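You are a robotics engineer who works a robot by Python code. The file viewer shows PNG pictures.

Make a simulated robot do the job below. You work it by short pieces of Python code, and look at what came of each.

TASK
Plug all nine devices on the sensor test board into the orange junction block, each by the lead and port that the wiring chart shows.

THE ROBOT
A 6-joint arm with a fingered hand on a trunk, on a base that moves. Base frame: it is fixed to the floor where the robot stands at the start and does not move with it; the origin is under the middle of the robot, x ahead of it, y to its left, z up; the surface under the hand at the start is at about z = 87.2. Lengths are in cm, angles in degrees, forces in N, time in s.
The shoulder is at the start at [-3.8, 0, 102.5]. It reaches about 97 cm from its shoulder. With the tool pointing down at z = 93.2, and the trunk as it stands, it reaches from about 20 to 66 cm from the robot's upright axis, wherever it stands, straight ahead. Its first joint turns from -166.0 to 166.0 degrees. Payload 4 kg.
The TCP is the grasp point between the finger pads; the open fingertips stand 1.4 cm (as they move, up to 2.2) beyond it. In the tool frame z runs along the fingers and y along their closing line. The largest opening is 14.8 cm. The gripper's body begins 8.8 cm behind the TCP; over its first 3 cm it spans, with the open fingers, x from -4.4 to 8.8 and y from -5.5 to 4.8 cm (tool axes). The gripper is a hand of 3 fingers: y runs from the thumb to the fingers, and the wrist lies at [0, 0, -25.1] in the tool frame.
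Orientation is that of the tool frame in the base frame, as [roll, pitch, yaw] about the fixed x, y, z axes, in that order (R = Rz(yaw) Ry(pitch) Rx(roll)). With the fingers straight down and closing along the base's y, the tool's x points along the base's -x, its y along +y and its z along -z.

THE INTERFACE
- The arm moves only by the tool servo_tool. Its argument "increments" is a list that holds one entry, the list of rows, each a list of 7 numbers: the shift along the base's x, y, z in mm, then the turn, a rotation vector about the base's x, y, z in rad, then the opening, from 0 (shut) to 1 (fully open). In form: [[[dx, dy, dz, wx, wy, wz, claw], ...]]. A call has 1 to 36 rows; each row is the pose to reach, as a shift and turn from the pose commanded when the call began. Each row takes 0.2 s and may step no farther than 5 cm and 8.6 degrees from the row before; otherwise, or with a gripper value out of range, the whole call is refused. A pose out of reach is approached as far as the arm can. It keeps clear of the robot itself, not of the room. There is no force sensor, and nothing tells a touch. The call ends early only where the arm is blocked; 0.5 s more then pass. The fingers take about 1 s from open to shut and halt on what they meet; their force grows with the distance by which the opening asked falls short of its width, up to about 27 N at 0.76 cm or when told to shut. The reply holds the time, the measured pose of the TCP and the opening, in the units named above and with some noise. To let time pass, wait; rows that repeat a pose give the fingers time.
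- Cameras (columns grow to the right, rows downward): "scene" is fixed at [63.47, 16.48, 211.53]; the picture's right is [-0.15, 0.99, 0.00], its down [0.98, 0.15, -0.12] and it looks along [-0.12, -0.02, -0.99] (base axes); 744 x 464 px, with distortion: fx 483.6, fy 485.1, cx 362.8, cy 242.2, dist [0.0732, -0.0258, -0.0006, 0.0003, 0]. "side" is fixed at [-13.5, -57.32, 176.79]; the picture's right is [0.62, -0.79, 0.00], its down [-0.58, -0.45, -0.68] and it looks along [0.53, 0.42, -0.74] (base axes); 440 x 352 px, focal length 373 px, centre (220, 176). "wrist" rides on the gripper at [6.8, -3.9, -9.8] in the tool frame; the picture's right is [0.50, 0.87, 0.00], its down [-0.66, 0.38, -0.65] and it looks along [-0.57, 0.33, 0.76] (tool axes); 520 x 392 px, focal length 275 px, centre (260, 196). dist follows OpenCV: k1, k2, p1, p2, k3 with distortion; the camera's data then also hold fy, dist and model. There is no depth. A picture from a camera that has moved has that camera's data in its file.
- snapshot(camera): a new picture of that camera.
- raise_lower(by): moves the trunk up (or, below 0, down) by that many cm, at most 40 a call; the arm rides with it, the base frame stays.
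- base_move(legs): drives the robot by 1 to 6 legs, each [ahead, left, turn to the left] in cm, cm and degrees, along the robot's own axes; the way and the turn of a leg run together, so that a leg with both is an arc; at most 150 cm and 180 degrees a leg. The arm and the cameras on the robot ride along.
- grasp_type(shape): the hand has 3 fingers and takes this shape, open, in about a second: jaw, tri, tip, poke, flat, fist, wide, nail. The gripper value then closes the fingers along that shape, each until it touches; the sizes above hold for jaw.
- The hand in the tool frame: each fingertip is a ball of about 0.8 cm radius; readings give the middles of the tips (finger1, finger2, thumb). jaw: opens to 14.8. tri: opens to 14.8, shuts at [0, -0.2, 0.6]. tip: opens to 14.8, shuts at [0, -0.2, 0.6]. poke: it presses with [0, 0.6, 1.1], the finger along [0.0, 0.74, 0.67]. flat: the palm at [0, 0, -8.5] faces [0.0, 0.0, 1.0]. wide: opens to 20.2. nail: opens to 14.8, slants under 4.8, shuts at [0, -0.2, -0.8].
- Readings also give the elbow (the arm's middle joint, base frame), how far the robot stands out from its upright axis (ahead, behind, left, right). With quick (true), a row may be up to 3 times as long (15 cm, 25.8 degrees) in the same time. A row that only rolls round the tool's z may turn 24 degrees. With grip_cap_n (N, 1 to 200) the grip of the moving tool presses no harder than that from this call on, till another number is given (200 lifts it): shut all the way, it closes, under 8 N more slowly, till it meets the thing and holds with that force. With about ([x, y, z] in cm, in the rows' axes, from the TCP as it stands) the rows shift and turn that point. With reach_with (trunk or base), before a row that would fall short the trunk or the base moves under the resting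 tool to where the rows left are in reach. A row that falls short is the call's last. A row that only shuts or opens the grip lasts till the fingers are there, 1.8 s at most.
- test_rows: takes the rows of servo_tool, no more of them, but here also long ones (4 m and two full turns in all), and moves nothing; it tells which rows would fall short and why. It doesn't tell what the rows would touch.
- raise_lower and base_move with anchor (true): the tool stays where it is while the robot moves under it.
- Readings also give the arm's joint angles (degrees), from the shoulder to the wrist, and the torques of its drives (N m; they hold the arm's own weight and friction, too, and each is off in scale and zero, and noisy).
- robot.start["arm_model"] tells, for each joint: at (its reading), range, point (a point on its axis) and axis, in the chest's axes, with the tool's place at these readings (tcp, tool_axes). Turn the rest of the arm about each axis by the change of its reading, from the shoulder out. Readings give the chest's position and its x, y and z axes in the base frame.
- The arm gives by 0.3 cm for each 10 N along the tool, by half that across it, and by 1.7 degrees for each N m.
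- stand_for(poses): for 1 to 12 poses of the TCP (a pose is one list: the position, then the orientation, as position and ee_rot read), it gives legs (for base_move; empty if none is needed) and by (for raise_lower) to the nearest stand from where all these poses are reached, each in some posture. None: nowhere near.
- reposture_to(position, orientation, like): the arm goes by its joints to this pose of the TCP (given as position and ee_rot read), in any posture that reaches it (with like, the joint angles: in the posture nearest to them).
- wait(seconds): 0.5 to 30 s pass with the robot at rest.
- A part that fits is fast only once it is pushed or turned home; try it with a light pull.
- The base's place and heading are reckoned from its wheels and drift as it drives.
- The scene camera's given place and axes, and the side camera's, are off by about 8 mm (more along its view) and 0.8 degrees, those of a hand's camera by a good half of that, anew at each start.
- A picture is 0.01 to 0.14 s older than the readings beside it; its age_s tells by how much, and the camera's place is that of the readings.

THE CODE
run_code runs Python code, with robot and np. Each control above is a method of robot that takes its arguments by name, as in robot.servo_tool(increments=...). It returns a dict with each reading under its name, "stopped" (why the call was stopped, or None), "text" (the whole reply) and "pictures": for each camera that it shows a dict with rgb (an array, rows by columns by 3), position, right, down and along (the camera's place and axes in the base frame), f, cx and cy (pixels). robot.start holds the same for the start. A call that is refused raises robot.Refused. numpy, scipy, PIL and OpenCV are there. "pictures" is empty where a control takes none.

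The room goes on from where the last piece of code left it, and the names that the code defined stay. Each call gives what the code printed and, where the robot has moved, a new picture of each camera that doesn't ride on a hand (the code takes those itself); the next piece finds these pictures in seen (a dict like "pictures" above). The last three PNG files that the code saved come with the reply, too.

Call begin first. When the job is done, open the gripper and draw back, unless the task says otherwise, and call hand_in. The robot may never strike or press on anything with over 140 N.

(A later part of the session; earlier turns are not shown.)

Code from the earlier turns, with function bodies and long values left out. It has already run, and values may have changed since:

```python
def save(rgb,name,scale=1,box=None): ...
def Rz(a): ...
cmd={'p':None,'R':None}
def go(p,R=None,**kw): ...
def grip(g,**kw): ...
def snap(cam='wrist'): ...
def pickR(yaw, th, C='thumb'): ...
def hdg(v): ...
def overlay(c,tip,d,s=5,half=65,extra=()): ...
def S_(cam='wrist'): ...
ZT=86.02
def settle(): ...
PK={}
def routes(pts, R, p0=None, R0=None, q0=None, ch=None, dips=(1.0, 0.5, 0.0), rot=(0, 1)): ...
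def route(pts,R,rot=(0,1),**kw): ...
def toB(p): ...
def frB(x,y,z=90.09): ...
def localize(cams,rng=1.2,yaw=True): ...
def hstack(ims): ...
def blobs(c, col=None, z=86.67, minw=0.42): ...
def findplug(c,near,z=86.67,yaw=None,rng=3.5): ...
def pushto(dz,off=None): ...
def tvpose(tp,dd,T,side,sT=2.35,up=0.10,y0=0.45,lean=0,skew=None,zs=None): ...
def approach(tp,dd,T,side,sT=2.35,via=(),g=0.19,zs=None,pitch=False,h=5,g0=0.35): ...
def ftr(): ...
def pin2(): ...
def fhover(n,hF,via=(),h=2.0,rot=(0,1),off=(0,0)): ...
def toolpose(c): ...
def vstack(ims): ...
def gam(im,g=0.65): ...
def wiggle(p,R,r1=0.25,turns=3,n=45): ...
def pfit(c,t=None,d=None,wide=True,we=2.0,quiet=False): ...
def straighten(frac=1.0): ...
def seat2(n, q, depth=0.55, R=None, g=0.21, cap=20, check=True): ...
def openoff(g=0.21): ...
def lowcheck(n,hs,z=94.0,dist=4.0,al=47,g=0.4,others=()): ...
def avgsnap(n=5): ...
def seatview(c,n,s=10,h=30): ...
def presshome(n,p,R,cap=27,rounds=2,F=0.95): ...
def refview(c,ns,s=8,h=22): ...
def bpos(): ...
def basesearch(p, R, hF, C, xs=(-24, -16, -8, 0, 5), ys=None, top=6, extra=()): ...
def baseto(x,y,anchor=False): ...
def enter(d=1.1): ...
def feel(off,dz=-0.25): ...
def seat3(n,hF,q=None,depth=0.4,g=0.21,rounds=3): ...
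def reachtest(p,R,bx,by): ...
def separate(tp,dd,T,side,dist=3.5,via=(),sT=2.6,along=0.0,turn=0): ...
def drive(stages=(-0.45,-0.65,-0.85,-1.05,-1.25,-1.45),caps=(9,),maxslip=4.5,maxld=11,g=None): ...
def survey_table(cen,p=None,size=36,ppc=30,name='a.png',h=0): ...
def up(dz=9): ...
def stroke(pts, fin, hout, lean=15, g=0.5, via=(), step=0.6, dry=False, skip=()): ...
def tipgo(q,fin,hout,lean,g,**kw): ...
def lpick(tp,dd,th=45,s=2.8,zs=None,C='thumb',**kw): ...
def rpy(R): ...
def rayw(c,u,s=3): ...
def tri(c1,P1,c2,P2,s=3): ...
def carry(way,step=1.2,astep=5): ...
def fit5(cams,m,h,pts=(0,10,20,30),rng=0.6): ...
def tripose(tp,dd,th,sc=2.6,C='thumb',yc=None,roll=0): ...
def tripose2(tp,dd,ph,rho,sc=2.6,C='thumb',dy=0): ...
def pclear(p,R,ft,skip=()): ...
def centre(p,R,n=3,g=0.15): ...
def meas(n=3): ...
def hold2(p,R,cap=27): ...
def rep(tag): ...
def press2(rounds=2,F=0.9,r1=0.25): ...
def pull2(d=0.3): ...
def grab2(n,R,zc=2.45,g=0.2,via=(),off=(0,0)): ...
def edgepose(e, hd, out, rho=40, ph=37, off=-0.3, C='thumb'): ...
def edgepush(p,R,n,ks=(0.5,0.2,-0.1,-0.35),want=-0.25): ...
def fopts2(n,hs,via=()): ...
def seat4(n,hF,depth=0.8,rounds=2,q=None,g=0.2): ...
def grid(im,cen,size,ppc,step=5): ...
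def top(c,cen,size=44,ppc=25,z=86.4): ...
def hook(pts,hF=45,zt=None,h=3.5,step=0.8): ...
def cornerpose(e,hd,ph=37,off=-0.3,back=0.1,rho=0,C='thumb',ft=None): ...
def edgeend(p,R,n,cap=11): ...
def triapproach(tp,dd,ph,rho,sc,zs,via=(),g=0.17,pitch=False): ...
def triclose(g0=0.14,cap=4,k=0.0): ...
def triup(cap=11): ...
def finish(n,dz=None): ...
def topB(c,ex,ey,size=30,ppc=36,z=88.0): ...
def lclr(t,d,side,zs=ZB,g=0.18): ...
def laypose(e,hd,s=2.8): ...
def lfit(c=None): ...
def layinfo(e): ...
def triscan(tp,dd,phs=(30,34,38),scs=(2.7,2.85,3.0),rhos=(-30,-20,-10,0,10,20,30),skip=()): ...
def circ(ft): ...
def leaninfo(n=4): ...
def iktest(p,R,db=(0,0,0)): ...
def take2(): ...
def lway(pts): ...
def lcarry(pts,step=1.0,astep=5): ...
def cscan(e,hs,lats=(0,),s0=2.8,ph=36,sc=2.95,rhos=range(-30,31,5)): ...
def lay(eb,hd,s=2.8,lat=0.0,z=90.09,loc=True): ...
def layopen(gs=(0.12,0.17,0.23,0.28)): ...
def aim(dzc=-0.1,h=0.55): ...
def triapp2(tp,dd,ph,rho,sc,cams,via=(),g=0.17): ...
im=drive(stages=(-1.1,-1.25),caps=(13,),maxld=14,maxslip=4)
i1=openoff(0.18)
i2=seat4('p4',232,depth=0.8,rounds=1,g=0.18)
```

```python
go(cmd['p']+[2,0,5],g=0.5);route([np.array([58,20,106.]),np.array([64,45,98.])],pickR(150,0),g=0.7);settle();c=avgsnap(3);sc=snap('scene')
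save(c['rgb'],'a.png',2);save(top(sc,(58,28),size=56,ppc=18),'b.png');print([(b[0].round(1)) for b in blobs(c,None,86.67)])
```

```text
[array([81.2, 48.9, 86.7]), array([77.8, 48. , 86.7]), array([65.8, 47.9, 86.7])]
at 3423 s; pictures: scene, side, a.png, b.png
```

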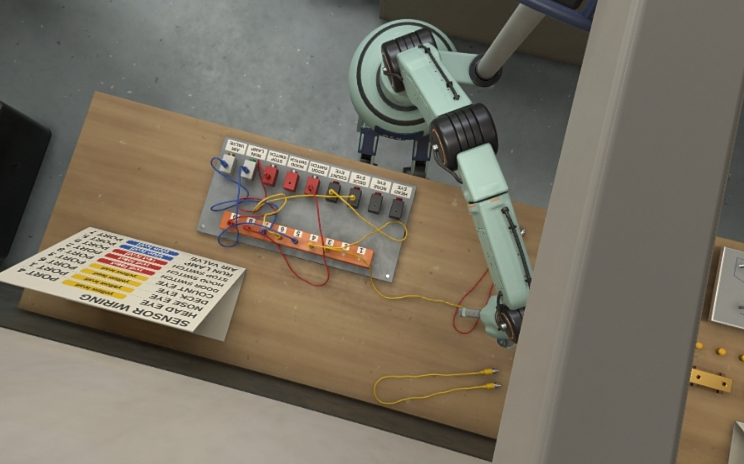

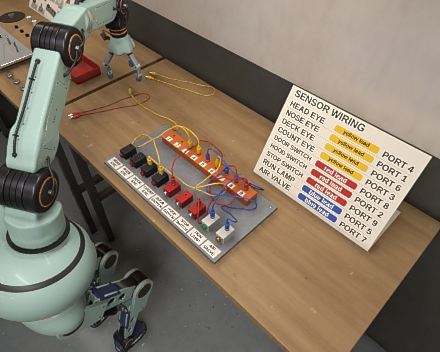

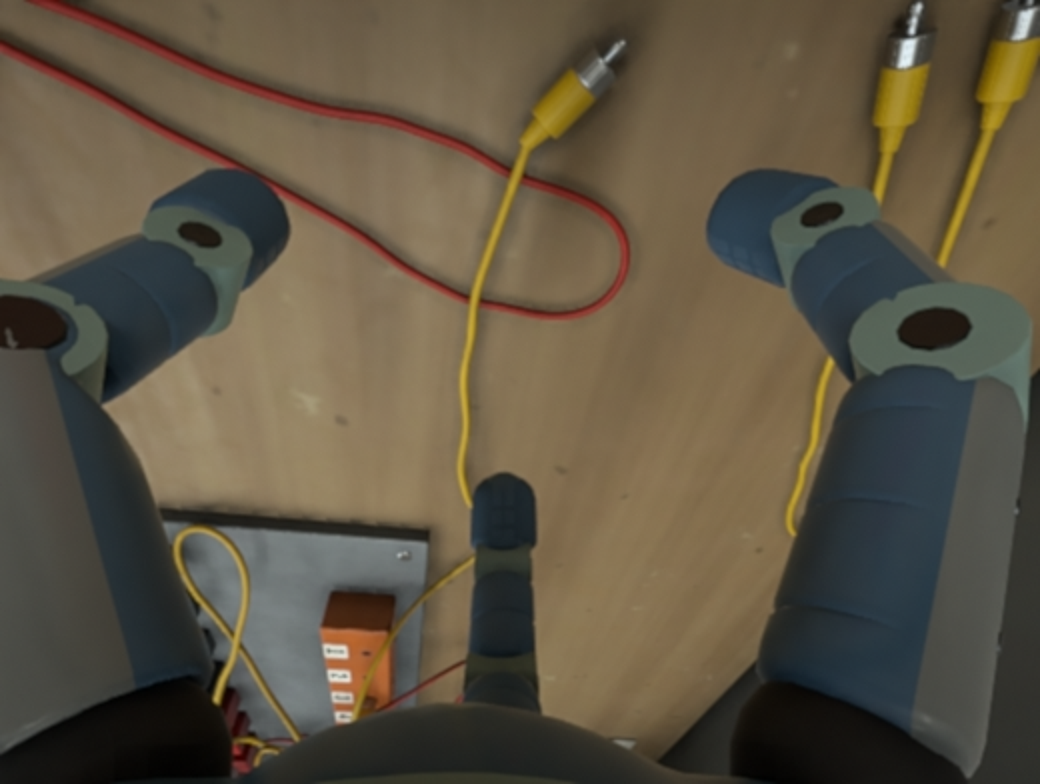

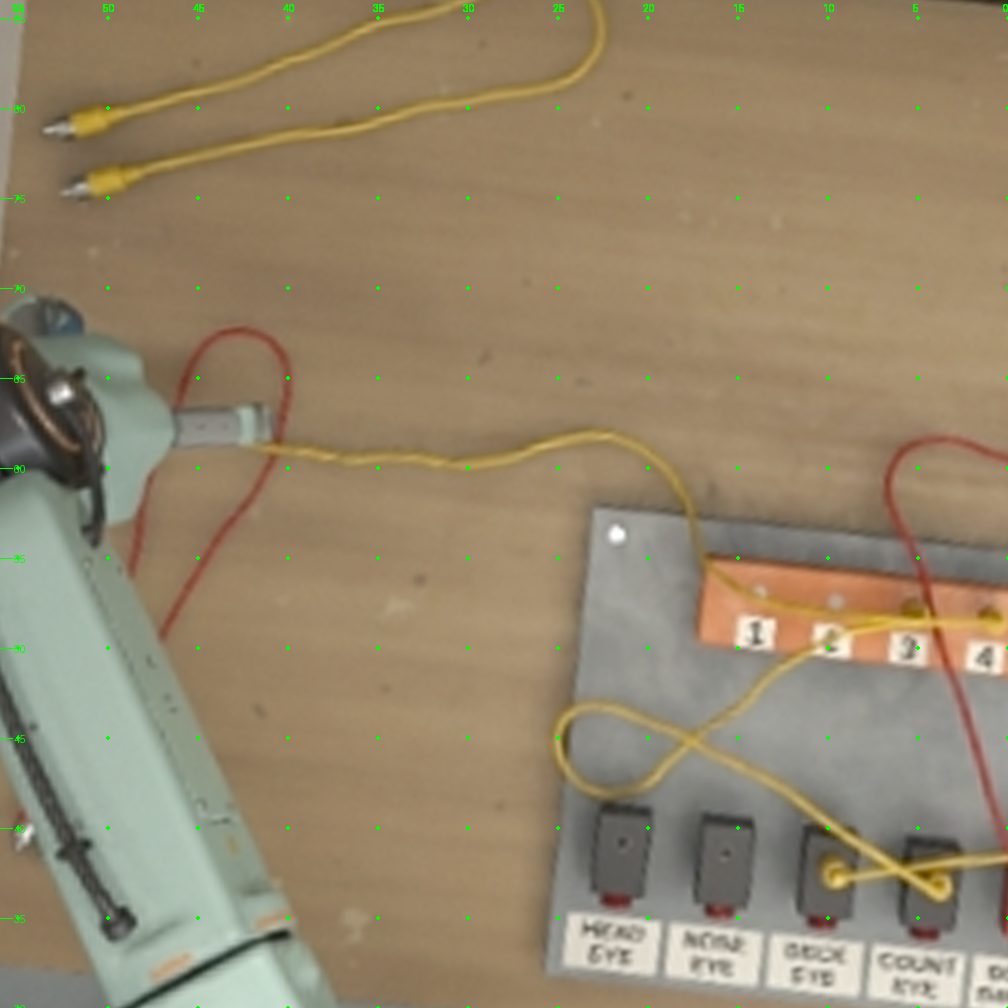

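```python
tp,dd=findplug(c,(65.8,47.9),yaw=48,rng=2)
p,R=tvpose(tp,dd,'thumb',1,2.3,zs=ZT);w,Q,d=routes([p+[0,0,5],p],R);print(d,Q[-1] if w else Q)
im=approach(tp,dd,'thumb',+1,sT=2.35,g=0.19,g0=0.35);i2=take2();save(hstack([im,i2,PK['low']['rgb']]),'a.png')
```

```text
plug [67.93 49.95 86.67] 44.6 0.74
-25.444958401520864 [-26.48  44.78  55.92  -5.13  69.65  82.72]
5cm [67.9  50.1  86.67] 44.9 -0.0 0.75
2.0 [67.89 49.97 86.67] 44.9 -0.0 0.71 off [-0.01 -0.14  0.  ] (21.7, 'board', 12)
0.4 [67.91 50.15 86.67] 44.9 -0.0 0.71 off [0.02 0.18 0.  ] (21.87, 'board', 12)
press 0.23 0.52 cap2 [ 1.01  0.75 -1.4   0.79 -0.01 -1.8 ] cap [ 1.18  0.62 -1.1   0.65 -0.05 -1.68]
hfit tip [ 2.67 -0.94  1.03] dir [ 0.99 -0.15 -0.01] phi 90.6 score 0.66 dist [1.4  1.34 1.35] s [1.68 4.06 2.49]
U-T offset 0.82 (T 2.49 U 1.68 L 4.06) pinch s 2.08 off 0.50 gap 2.69
hfit tip [ 2.48 -0.96  1.41] dir [ 0.98 -0.18  0.03] phi 88.2 score 0.66 dist [1.55 1.3  1.48] s [1.55 3.93 2.3 ]
(np.float64(1.9276914720060119), np.float64(0.7963054631651993), np.float64(2.688456806422599))
at 3436 s; pictures: scene, side, a.png
```

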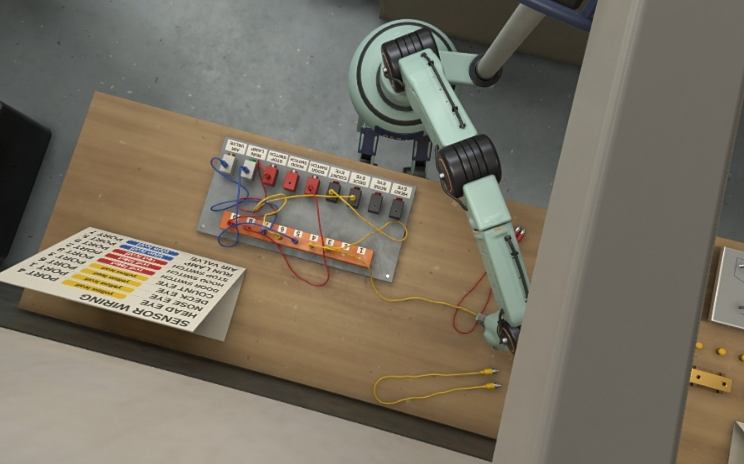

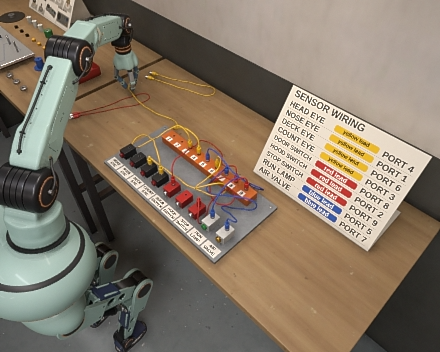

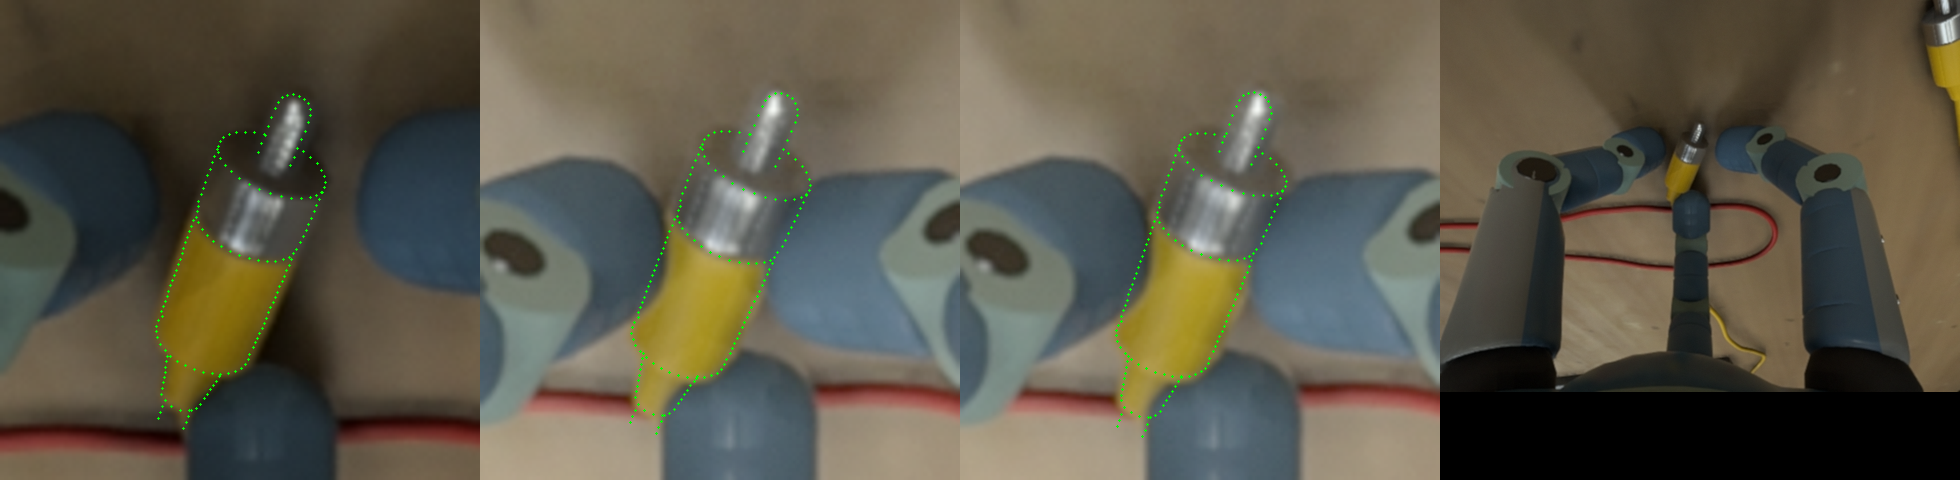

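```python
eH=frB(-12.8,24.3)
im=lcarry([(63,43,89.5,85),(54,38,90,125),(46,31,91.5,155),(eH[0]-0.1,eH[1]+0.1,92.6,185)]);sc=snap('scene');save(im,'a.png');save(top(sc,(55,22),size=50,ppc=18),'b.png')
```

```text
None [ -6.  -5. 126.  -1.  48. -79.] [(18.27, 'board'), (13.89, 'board'), (6.78, 'HEAD'), (2.46, 'HEAD')]
hfit tip [ 2.73 -0.99  0.96] dir [ 0.99 -0.15 -0.01] phi 90.4 score 0.67 dist [1.41 1.39 1.29] s [1.74 4.13 2.56]
hfit tip [ 2.66 -0.99  1.16] dir [ 0.99 -0.16  0.01] phi 89.4 score 0.71 dist [1.46 1.33 1.37] s [1.71 4.04 2.48]
hfit tip [ 2.8  -1.    0.95] dir [ 0.99 -0.15 -0.01] phi 90.4 score 0.73 dist [1.39 1.38 1.19] s [1.82 4.15 2.61]
hfit tip [ 2.74 -1.09  1.13] dir [ 0.98 -0.19  0.01] phi 89.3 score 0.70 dist [1.48 1.39 1.23] s [1.83 4.15 2.53]
at 3446 s; pictures: scene, side, a.png, b.png
```

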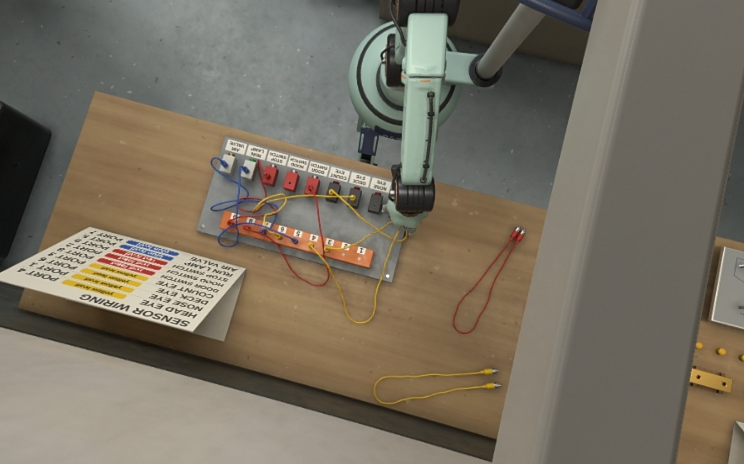

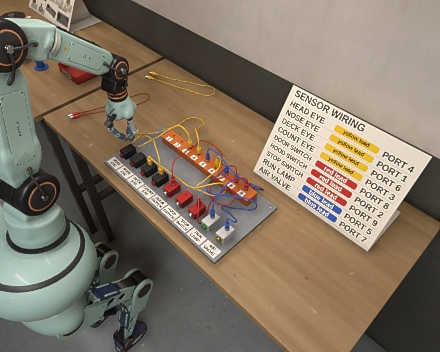

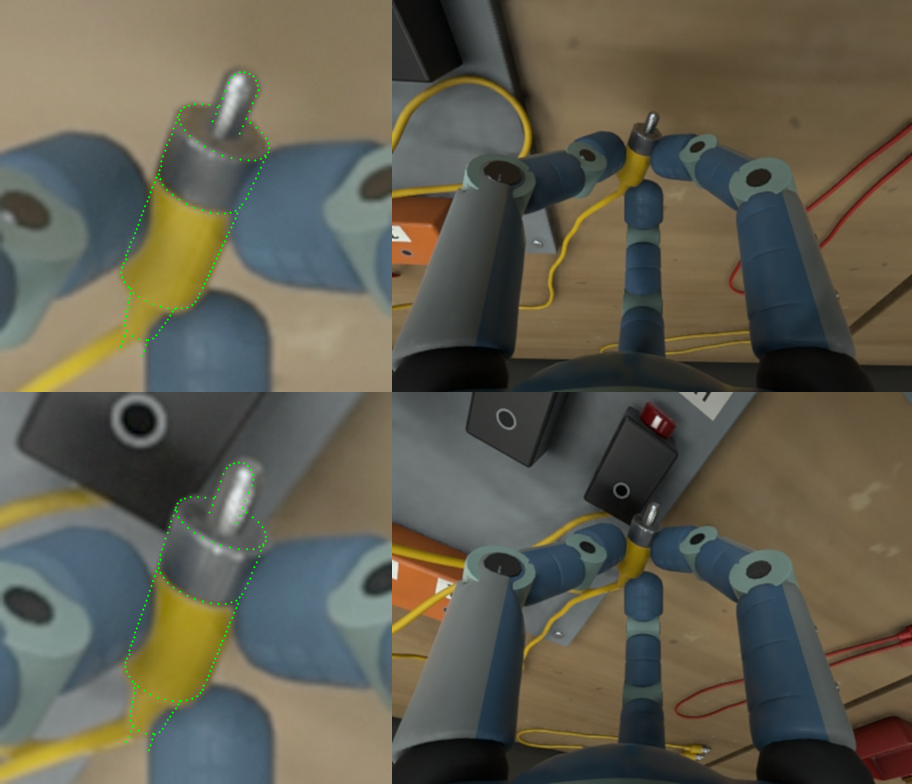

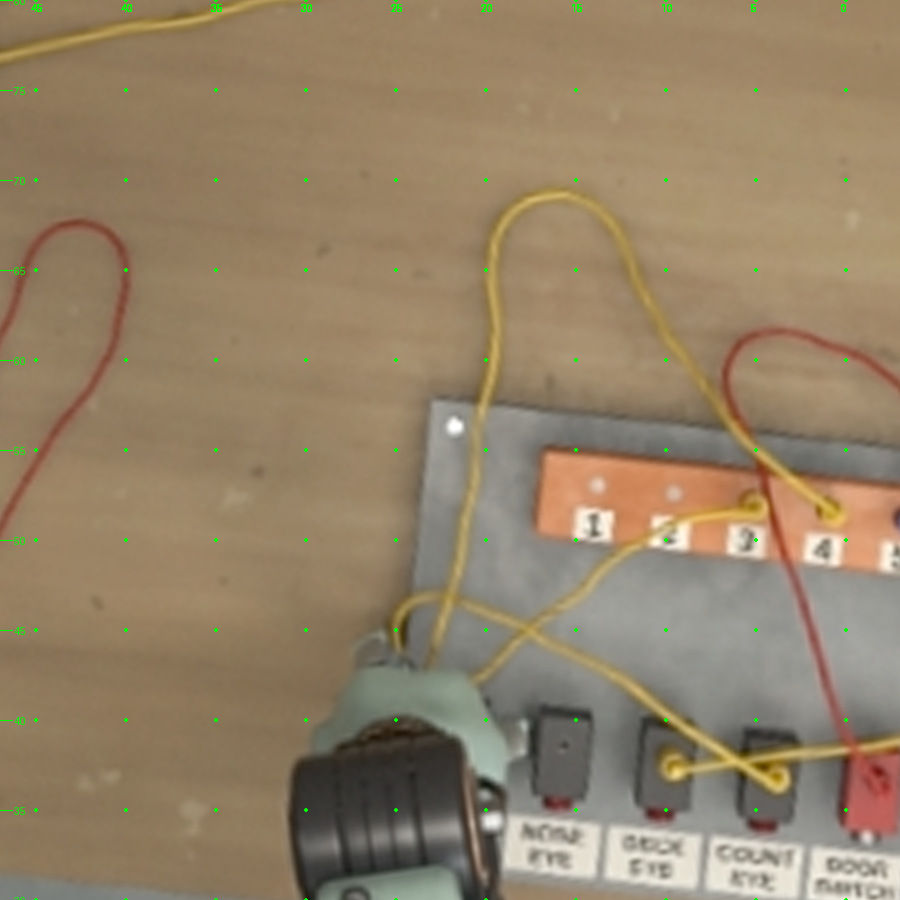

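```python
im=lay((-12.8,24.3),188,2.95,-0.4);save(im,'b.png');tp,dd,im=layopen();save(im,'a.png')
```

```text
board shift [-0.13 -0.  ] yaw 0.00 n 2 res med 0.00 max 0.00
hfit tip [ 2.73 -1.08  1.15] dir [ 0.98 -0.19  0.01] phi 89.2 score 0.70 dist [1.49 1.38 1.24] s [1.82 4.15 2.53]
hfit tip [ 2.72 -1.09  1.16] dir [ 0.98 -0.19  0.02] phi 88.9 score 0.71 dist [1.49 1.38 1.24] s [1.82 4.14 2.52]
hfit tip [ 2.73 -1.09  1.14] dir [ 0.98 -0.19  0.01] phi 89.2 score 0.70 dist [1.49 1.38 1.23] s [1.83 4.15 2.53]
[41.84 22.58 91.74] (0.3, 'HEAD', 14)
err [ 0.02  0.19 -0.19] corner at s 2.90 lateral -0.22 (left +) axis z 90.93
err [ 0.02 -0.03  0.1 ] corner at s 2.96 lateral -0.57 (left +) axis z 90.75
[-15.64  23.36  90.75] -173.6 0.76 corner s 2.99 lat -0.16
at 3453 s; pictures: scene, side, b.png, a.png
```

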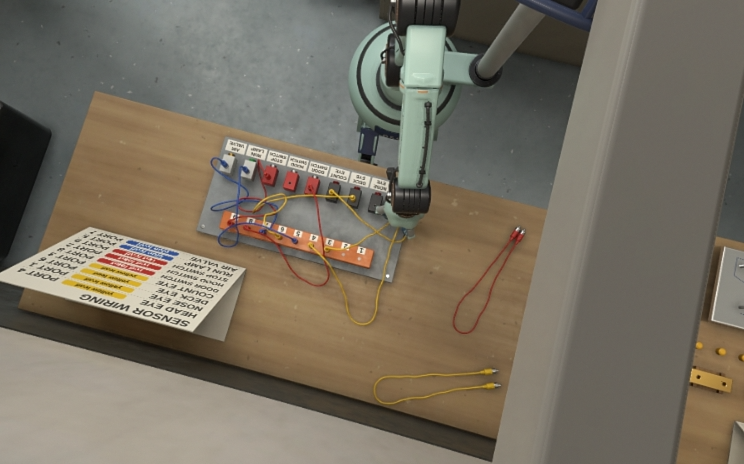

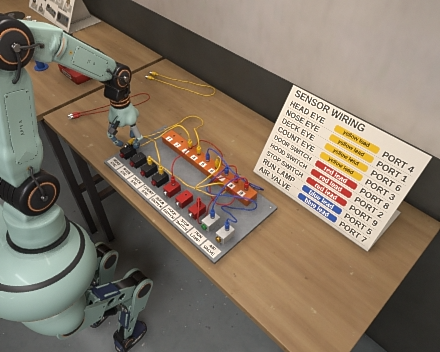

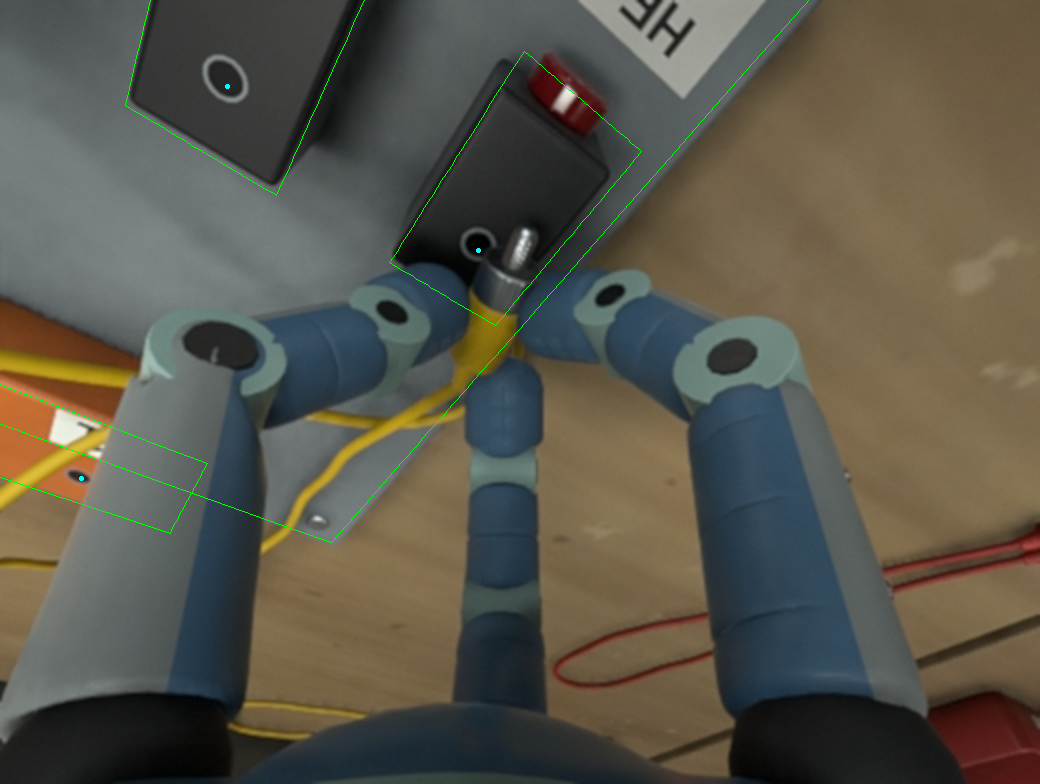

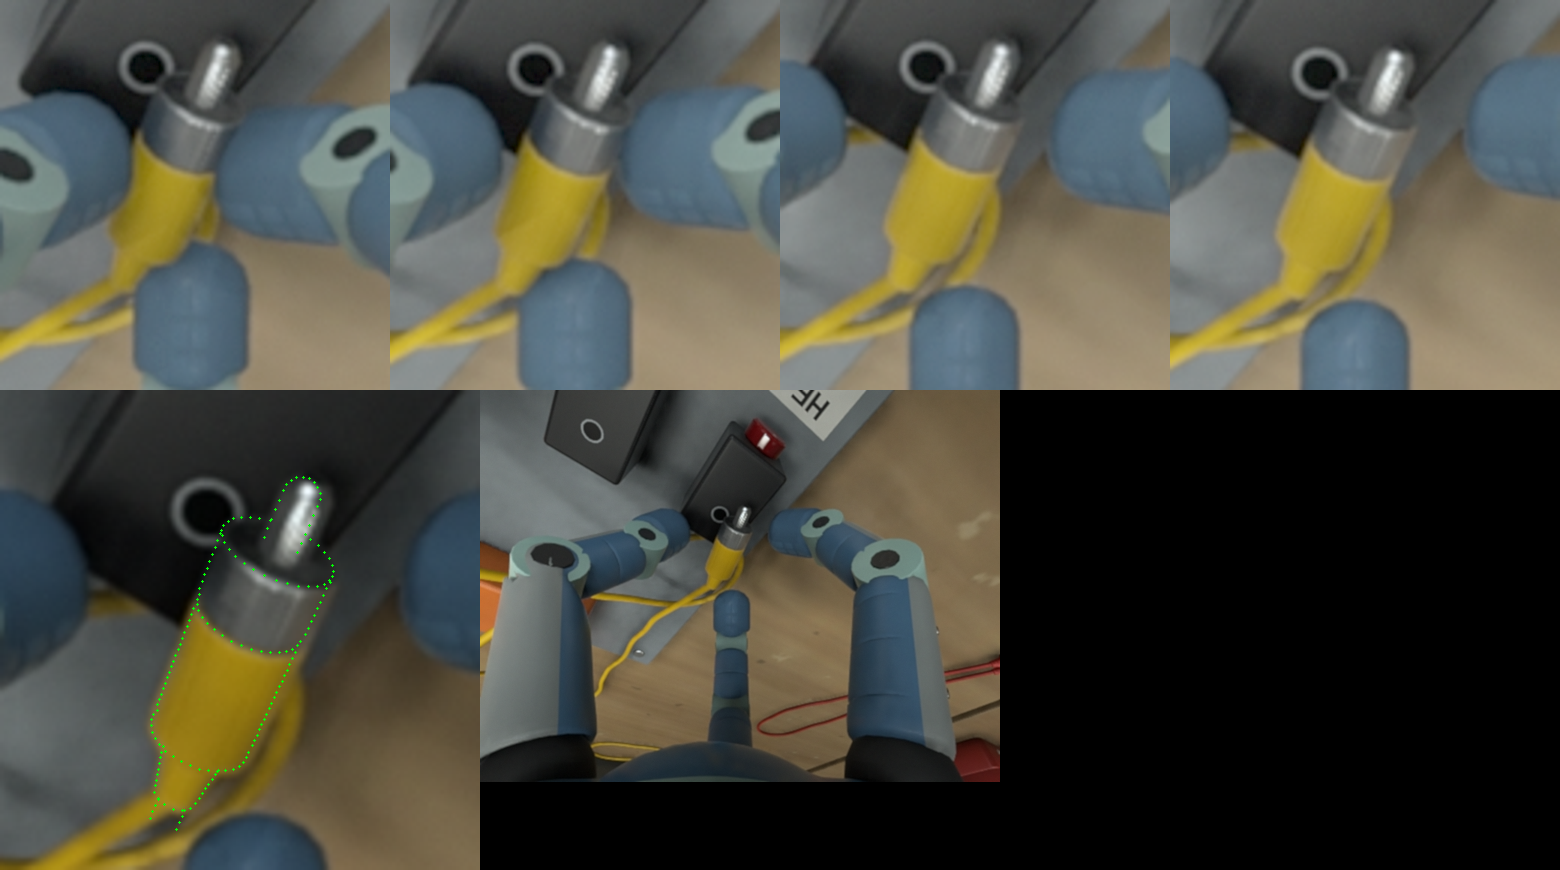

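```python
def twoview(tp,dd,rot=-50):
    c1=avgsnap(3);go(cmd['p']+[0,0,3.5],step=1,hold=1);go(cmd['p']+[0,0,0.5],Rz(rot)@cmd['R'],g=0.45,hold=1);settle();c2=avgsnap(3);localize([c1,c2],0.7,yaw=False)
    t5,d5=fit5([c1,c2],tp-2.7*dd,hdg(dd),pts=(-15,-5,0,5));print(toB(t5))
    save(hstack([overlay(c1,t5,d5,s=4,half=60),overlay(c2,t5,d5,s=4,half=60),c2['rgb']]),'a.png');return c1,c2,t5,d5
c1,c2,t5,d5=twoview(tp,dd);triscan(t5,d5,phs=(40,),scs=(2.85,3.0))
```

```text
board shift [-0.06 -0.04] yaw 0.00 n 3 res med 0.03 max 0.17
fit5 [38.86 21.88 91.01] hdg -174.3 pitch -1.1 sc 0.74 mid z 90.96
[-15.63  23.38  91.01]
40 2.85 [(-30, -0.5), (-20, -0.44), (-10, -0.33), (0, -0.17), (10, 0.01), (20, -0.02), (30, -0.17)]
40 3.0 [(-30, -0.36), (-20, -0.3), (-10, -0.21), (0, -0.07), (10, 0.09), (20, 0.02), (30, -0.13)]
at 3457 s; pictures: scene, side, a.png
```

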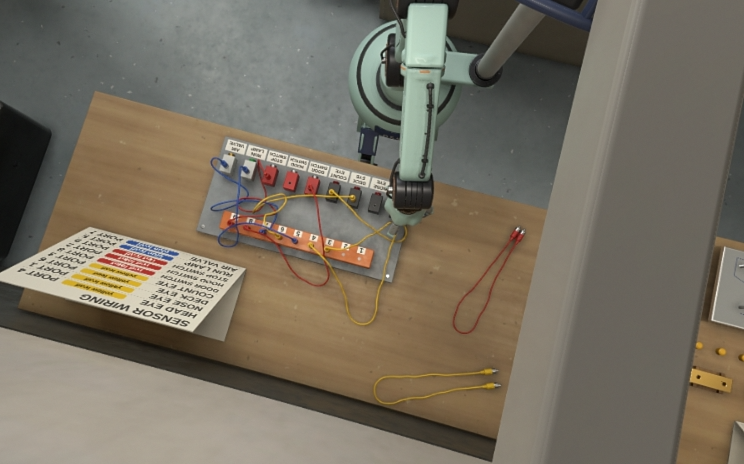

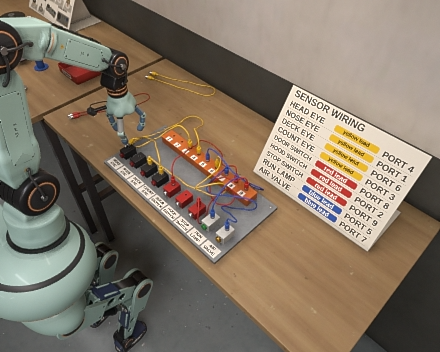

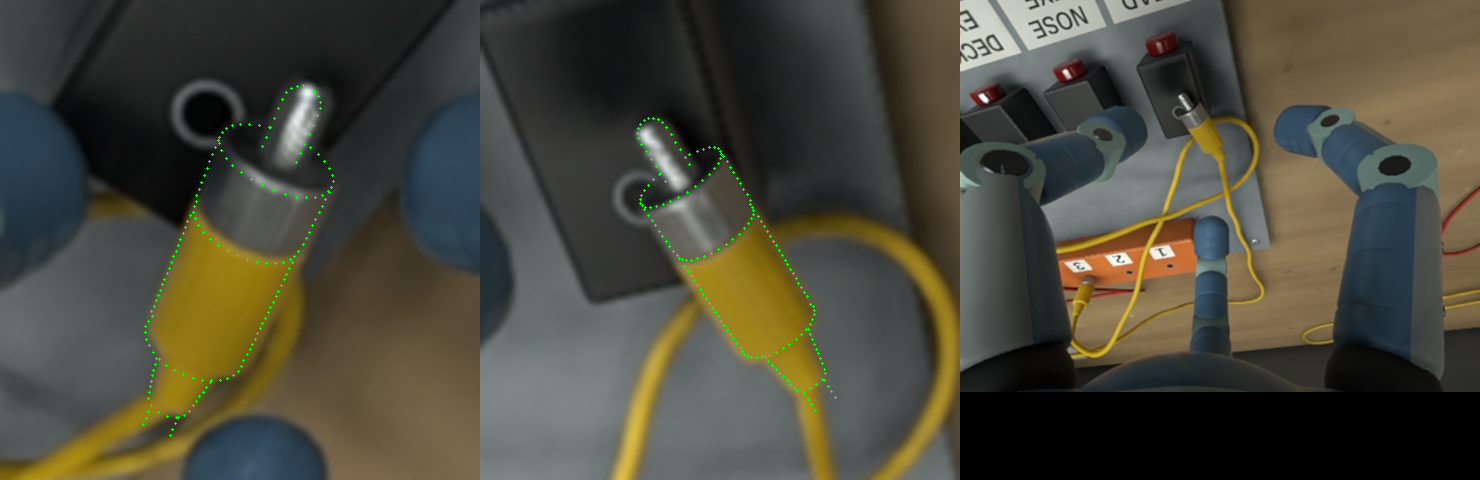

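```python
via=[cmd['p']+[0,0,3]]
im=triapp2(t5,d5,40,14,2.9,[c1,c2],via);save(im,'b.png')
im=triclose();save(im,'a.png');print(pin2(),ftr())
```

```text
fit5 [38.96 21.86 90.9 ] hdg -174.1 pitch -0.8 sc 0.73 mid z 90.86
1.9 off [ 0.1  -0.01 -0.09] (0.26, 'HEAD', 7) (0.07, 'HEAD', 0)
fit5 [39.06 21.79 90.52] hdg -172.7 pitch 4.2 sc 0.73 mid z 90.71
0.9 off [ 0.03  0.   -0.12] (0.32, 'HEAD', 7) (0.09, 'HEAD', 7)
load [1.7 0.3] err [0.03 0.11 0.1 ]
fit [-0.06 -1.95  2.72] s 3.34 off -0.60 skew 2 gap 2.56 F 1.24 phi 40 sc 0.66 [1.21 1.66 1.67]
[[1.05, 0.61, 0.47], [-1.5, 0.7, 0.61], [0.01, -1.67, 0.48]]
s 3.34 off -0.60 skew 2 gap 2.56 F 1.24 phi 40 [1.21 1.66 1.67]
at 3467 s; pictures: scene, side, b.png, a.png
```

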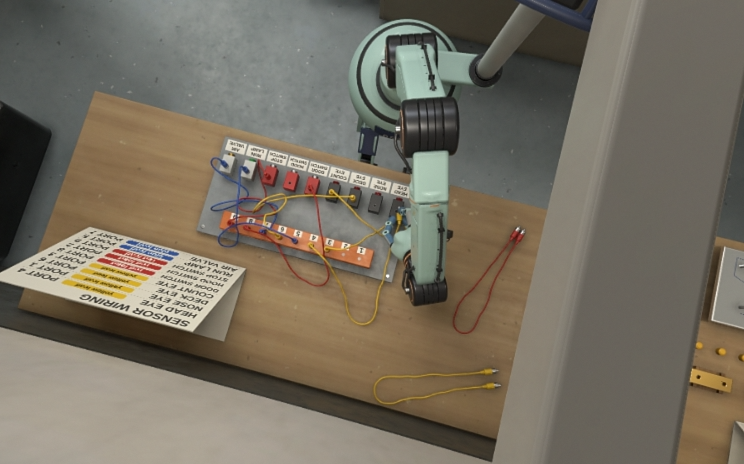

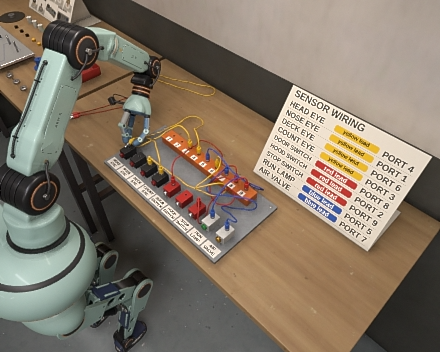

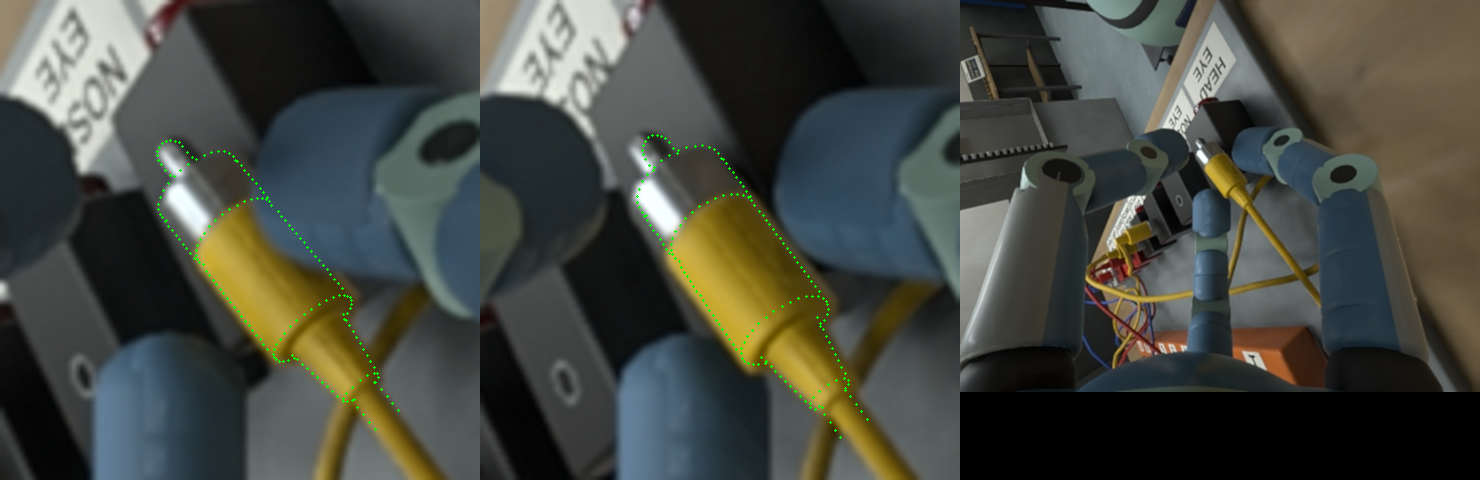

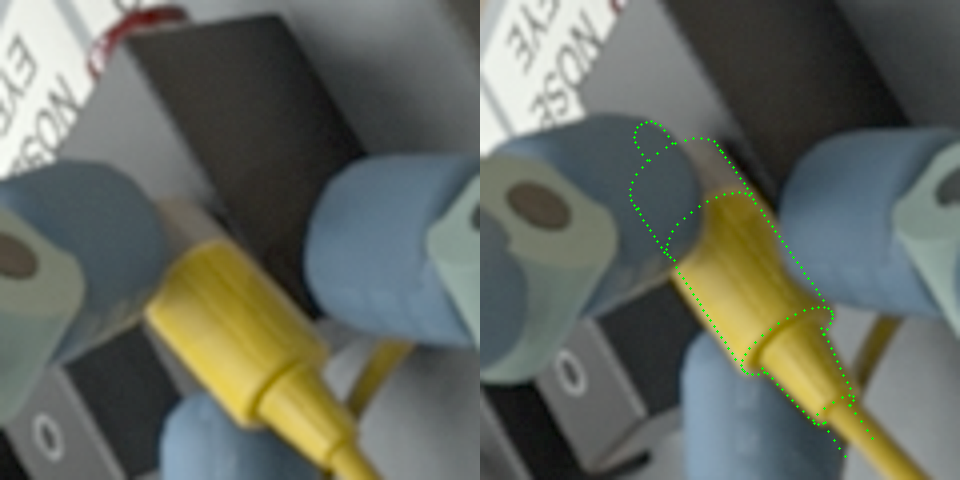

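```python
im=triup(cap=8);save(im,'a.png');print(pin2(),ftr())
via=[cmd['p']+[3,0,4]]
fopts2('HEAD',(112,140,172,200,232),via)
```

```text
fit [-0.2  -1.7   2.95] s 3.31 off -0.68 skew 3 gap 2.37 F 1.19 phi 32 sc 0.66 [1.07 1.59 1.49]
fit [-0.17 -1.59  3.04] s 3.32 off -0.61 skew 3 gap 2.37 F 1.27 phi 31 sc 0.73 [1.07 1.59 1.49]
[[0.95, 0.49, 0.45], [-1.4, 0.76, 0.55], [0.03, -1.49, 0.44]]
s 3.32 off -0.61 skew 3 gap 2.37 F 1.27 phi 31 [1.07 1.59 1.49]
112 cam 46 (0.68, 'HEAD') (8.38, 'DECK', 9) (7.98, 'DECK', 9) (-68, array([-27.,  -8., 131., -42.,  60., 120.]))
140 cam 74 (0.68, 'HEAD') (7.66, 'DECK', 9) (7.13, 'DECK', 9) (-40, array([-26., -17., 141., -50.,  46., 100.]))
172 cam 106 (0.68, 'HEAD') (7.09, 'DECK', 12) (6.85, 'DECK', 12) no route
200 cam 134 (0.68, 'HEAD') (7.51, 'DECK', 12) (7.43, 'DECK', 12) no route
232 cam 166 (0.68, 'HEAD') (5.2, 'DECK', 19) (4.98, 'DECK', 19) (52, array([  21.,  -18.,  141.,   49.,   46., -108.]))
at 3471 s; pictures: scene, side, a.png
```

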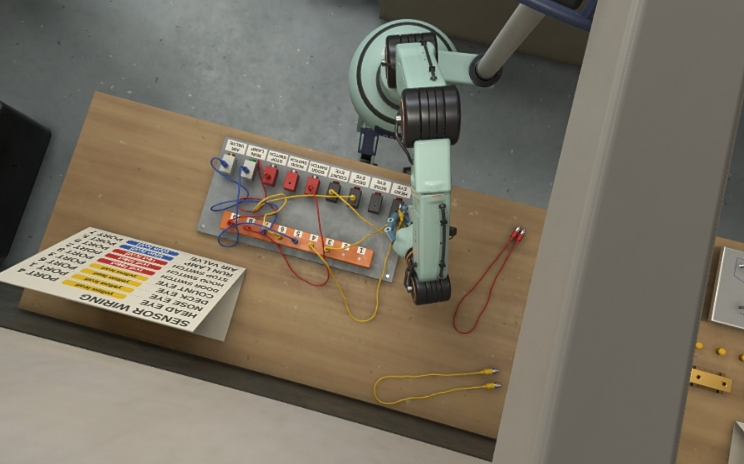

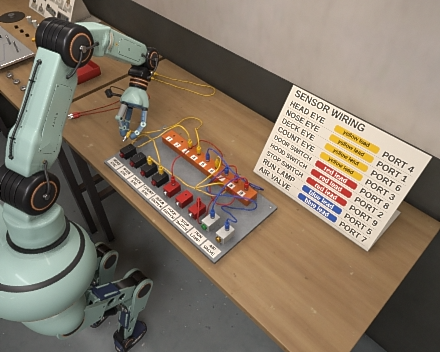

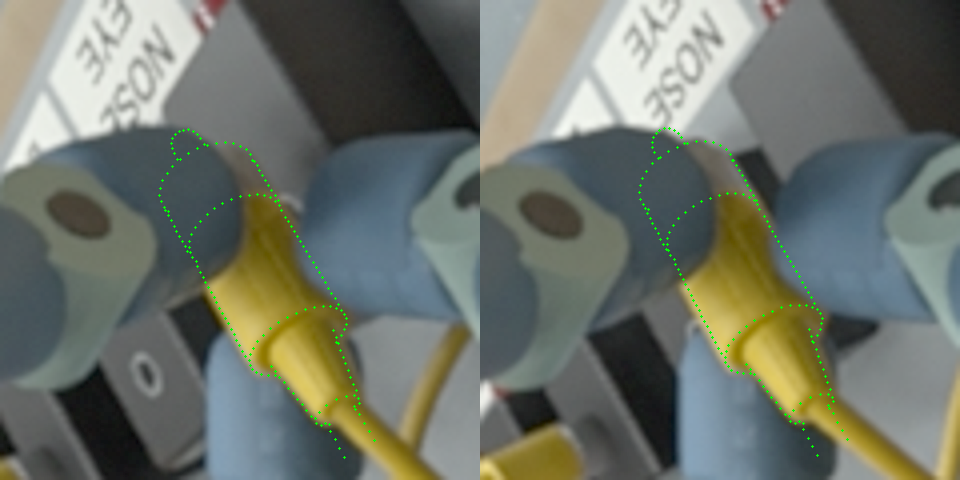

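```python
go(cmd['p']+[2,0,2],step=1);grip(0,grip_cap_n=11);baseto(2.5,20,anchor=True);c=S_();im=pfit(c);save(gam(im),'a.png');print(pin2(),ftr())
via=[cmd['p']+[1,0,2]]
fopts2('HEAD',(140,172,200,232),via)
```

```text
[2.63, 19.91, -0.7] [43.68, 22.38, 96.22] None
fit [-0.14 -1.57  2.98] s 3.20 off -0.64 skew 1 gap 2.25 F 1.14 phi 30 sc 0.65 [1.07 1.45 1.36]
s 3.20 off -0.64 skew 1 gap 2.25 F 1.14 phi 30 [1.07 1.45 1.36]
140 cam 74 (0.73, 'HEAD') (7.63, 'DECK', 9) (7.02, 'DECK', 9) (-40, array([-20.,  -7., 129., -47.,  43.,  92.]))
172 cam 106 (0.73, 'HEAD') (7.04, 'DECK', 12) (6.75, 'DECK', 12) (-8, array([ -9., -14., 137., -33.,  21.,  44.]))
200 cam 134 (0.73, 'HEAD') (7.5, 'DECK', 12) (7.41, 'DECK', 12) (20, array([  5., -15., 137.,  32.,  22., -53.]))
232 cam 166 (0.73, 'HEAD') (5.22, 'DECK', 19) (4.96, 'DECK', 19) (52, array([  15.,   -8.,  129.,   46.,   43., -101.]))
at 3475 s; pictures: scene, side, a.png
```

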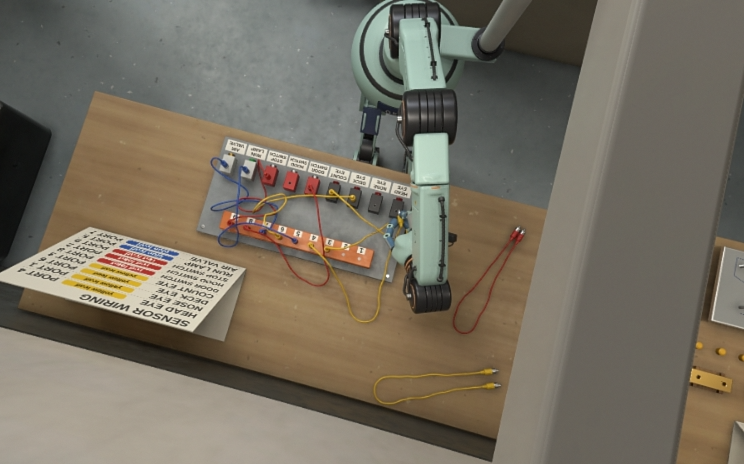

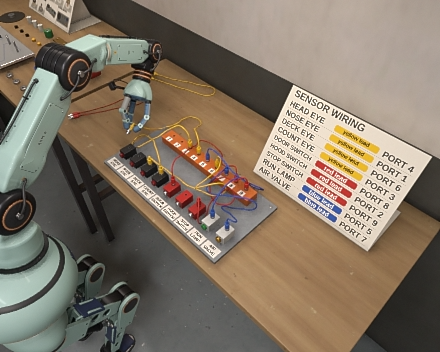

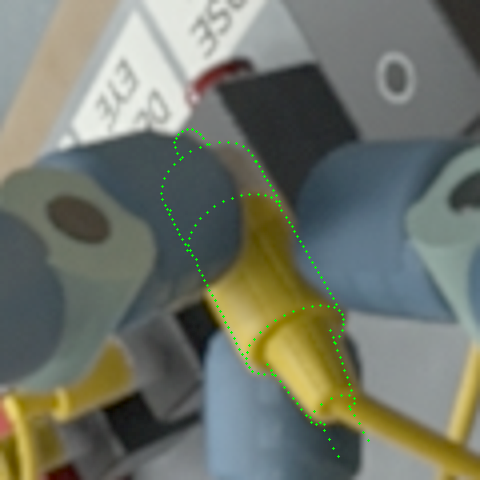

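```python
im=fhover('HEAD',228,via,h=2.2);save(im,'a.png');print(pin2(),ftr())
```

```text
fit [-0.44 -1.4   3.27] s 3.24 off -0.69 skew -6 gap 2.19 F 1.23 phi 24 sc 0.66 [0.98 1.45 1.49]
board shift [-0.02 -0.09] yaw 0.00 n 2 res med 0.03 max 0.03
socket [0.01 0.03 0.  ] 1.48
(1.16, 'HEAD', 14)
s 3.24 off -0.69 skew -6 gap 2.19 F 1.23 phi 24 [0.98 1.45 1.49]
at 3480 s; pictures: scene, side, a.png
```

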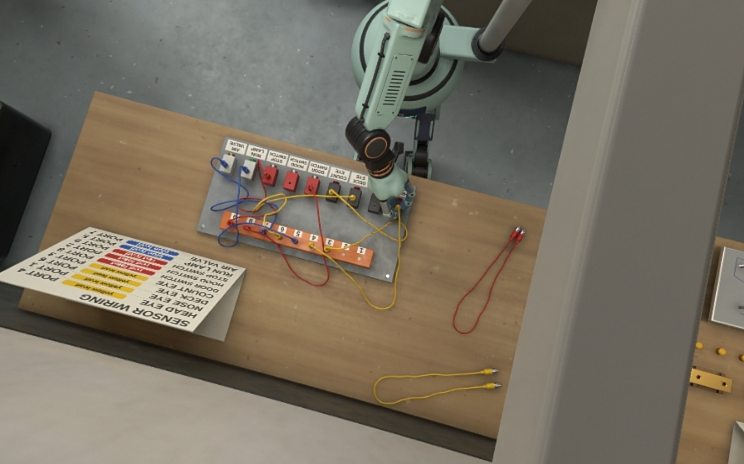

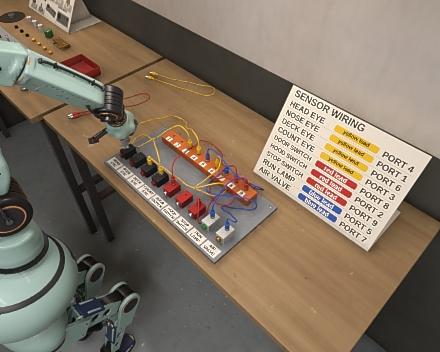

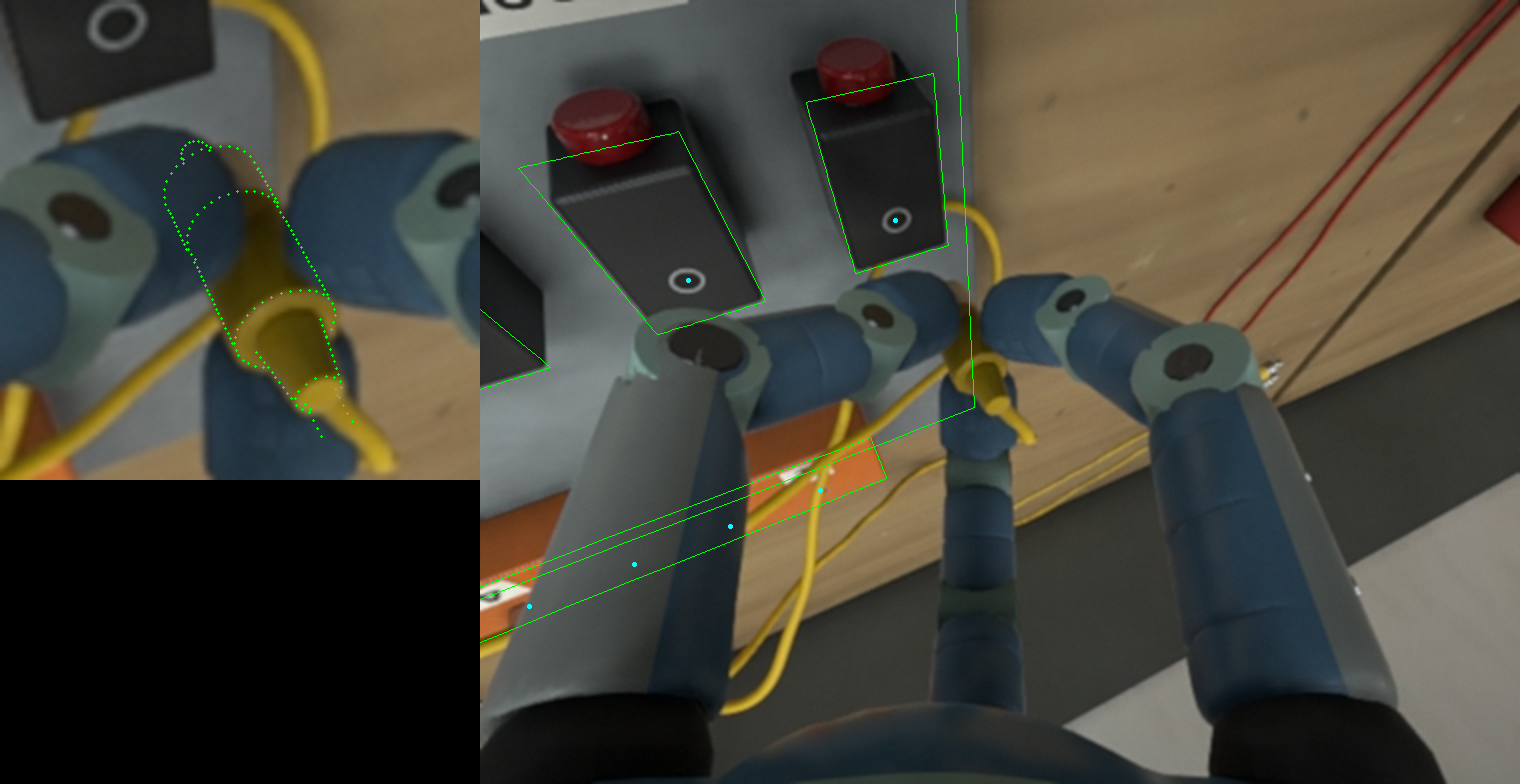

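```python
im=enter(d=0.9);save(im,'a.png')
```

```text
[[-0.44, -1.41, 3.26], [-0.44, -1.4, 3.27], [-0.45, -1.42, 3.26]] s 3.24 off -0.69 skew -6 gap 2.19 F 1.22 phi 24
touch 0.47:0.1 0.34:0.4 0.21:-0.1 0.08:0.1 -0.05:0.6 -0.18:2.0 pose z 0.09
fit [-0.45 -1.33  3.34] s 3.19 off -0.59 skew -1 gap 2.11 F 1.37 phi 23 sc 0.62 [0.84 1.45 1.49]
zc -0.06 tip-q [0.9  0.25] expected [0.9  0.08] ring 1.38 [0.14 0.04] tip z by fit 0.03
dz -0.10 depth 0.08 load 0.3 by load 0.09 [0.04 0.02]
dz -0.25 depth 0.13 load 2.7 by load 0.17 [-0.03 -0.04]
fit [-0.35 -1.11  3.44] s 3.24 off -0.55 skew 2 gap 2.07 F 1.34 phi 20 sc 0.61 [0.84 1.44 1.4 ]
[-0.6 -0.6] tip [-0.1   0.14 -0.24]
at 3490 s; pictures: scene, side, a.png
```

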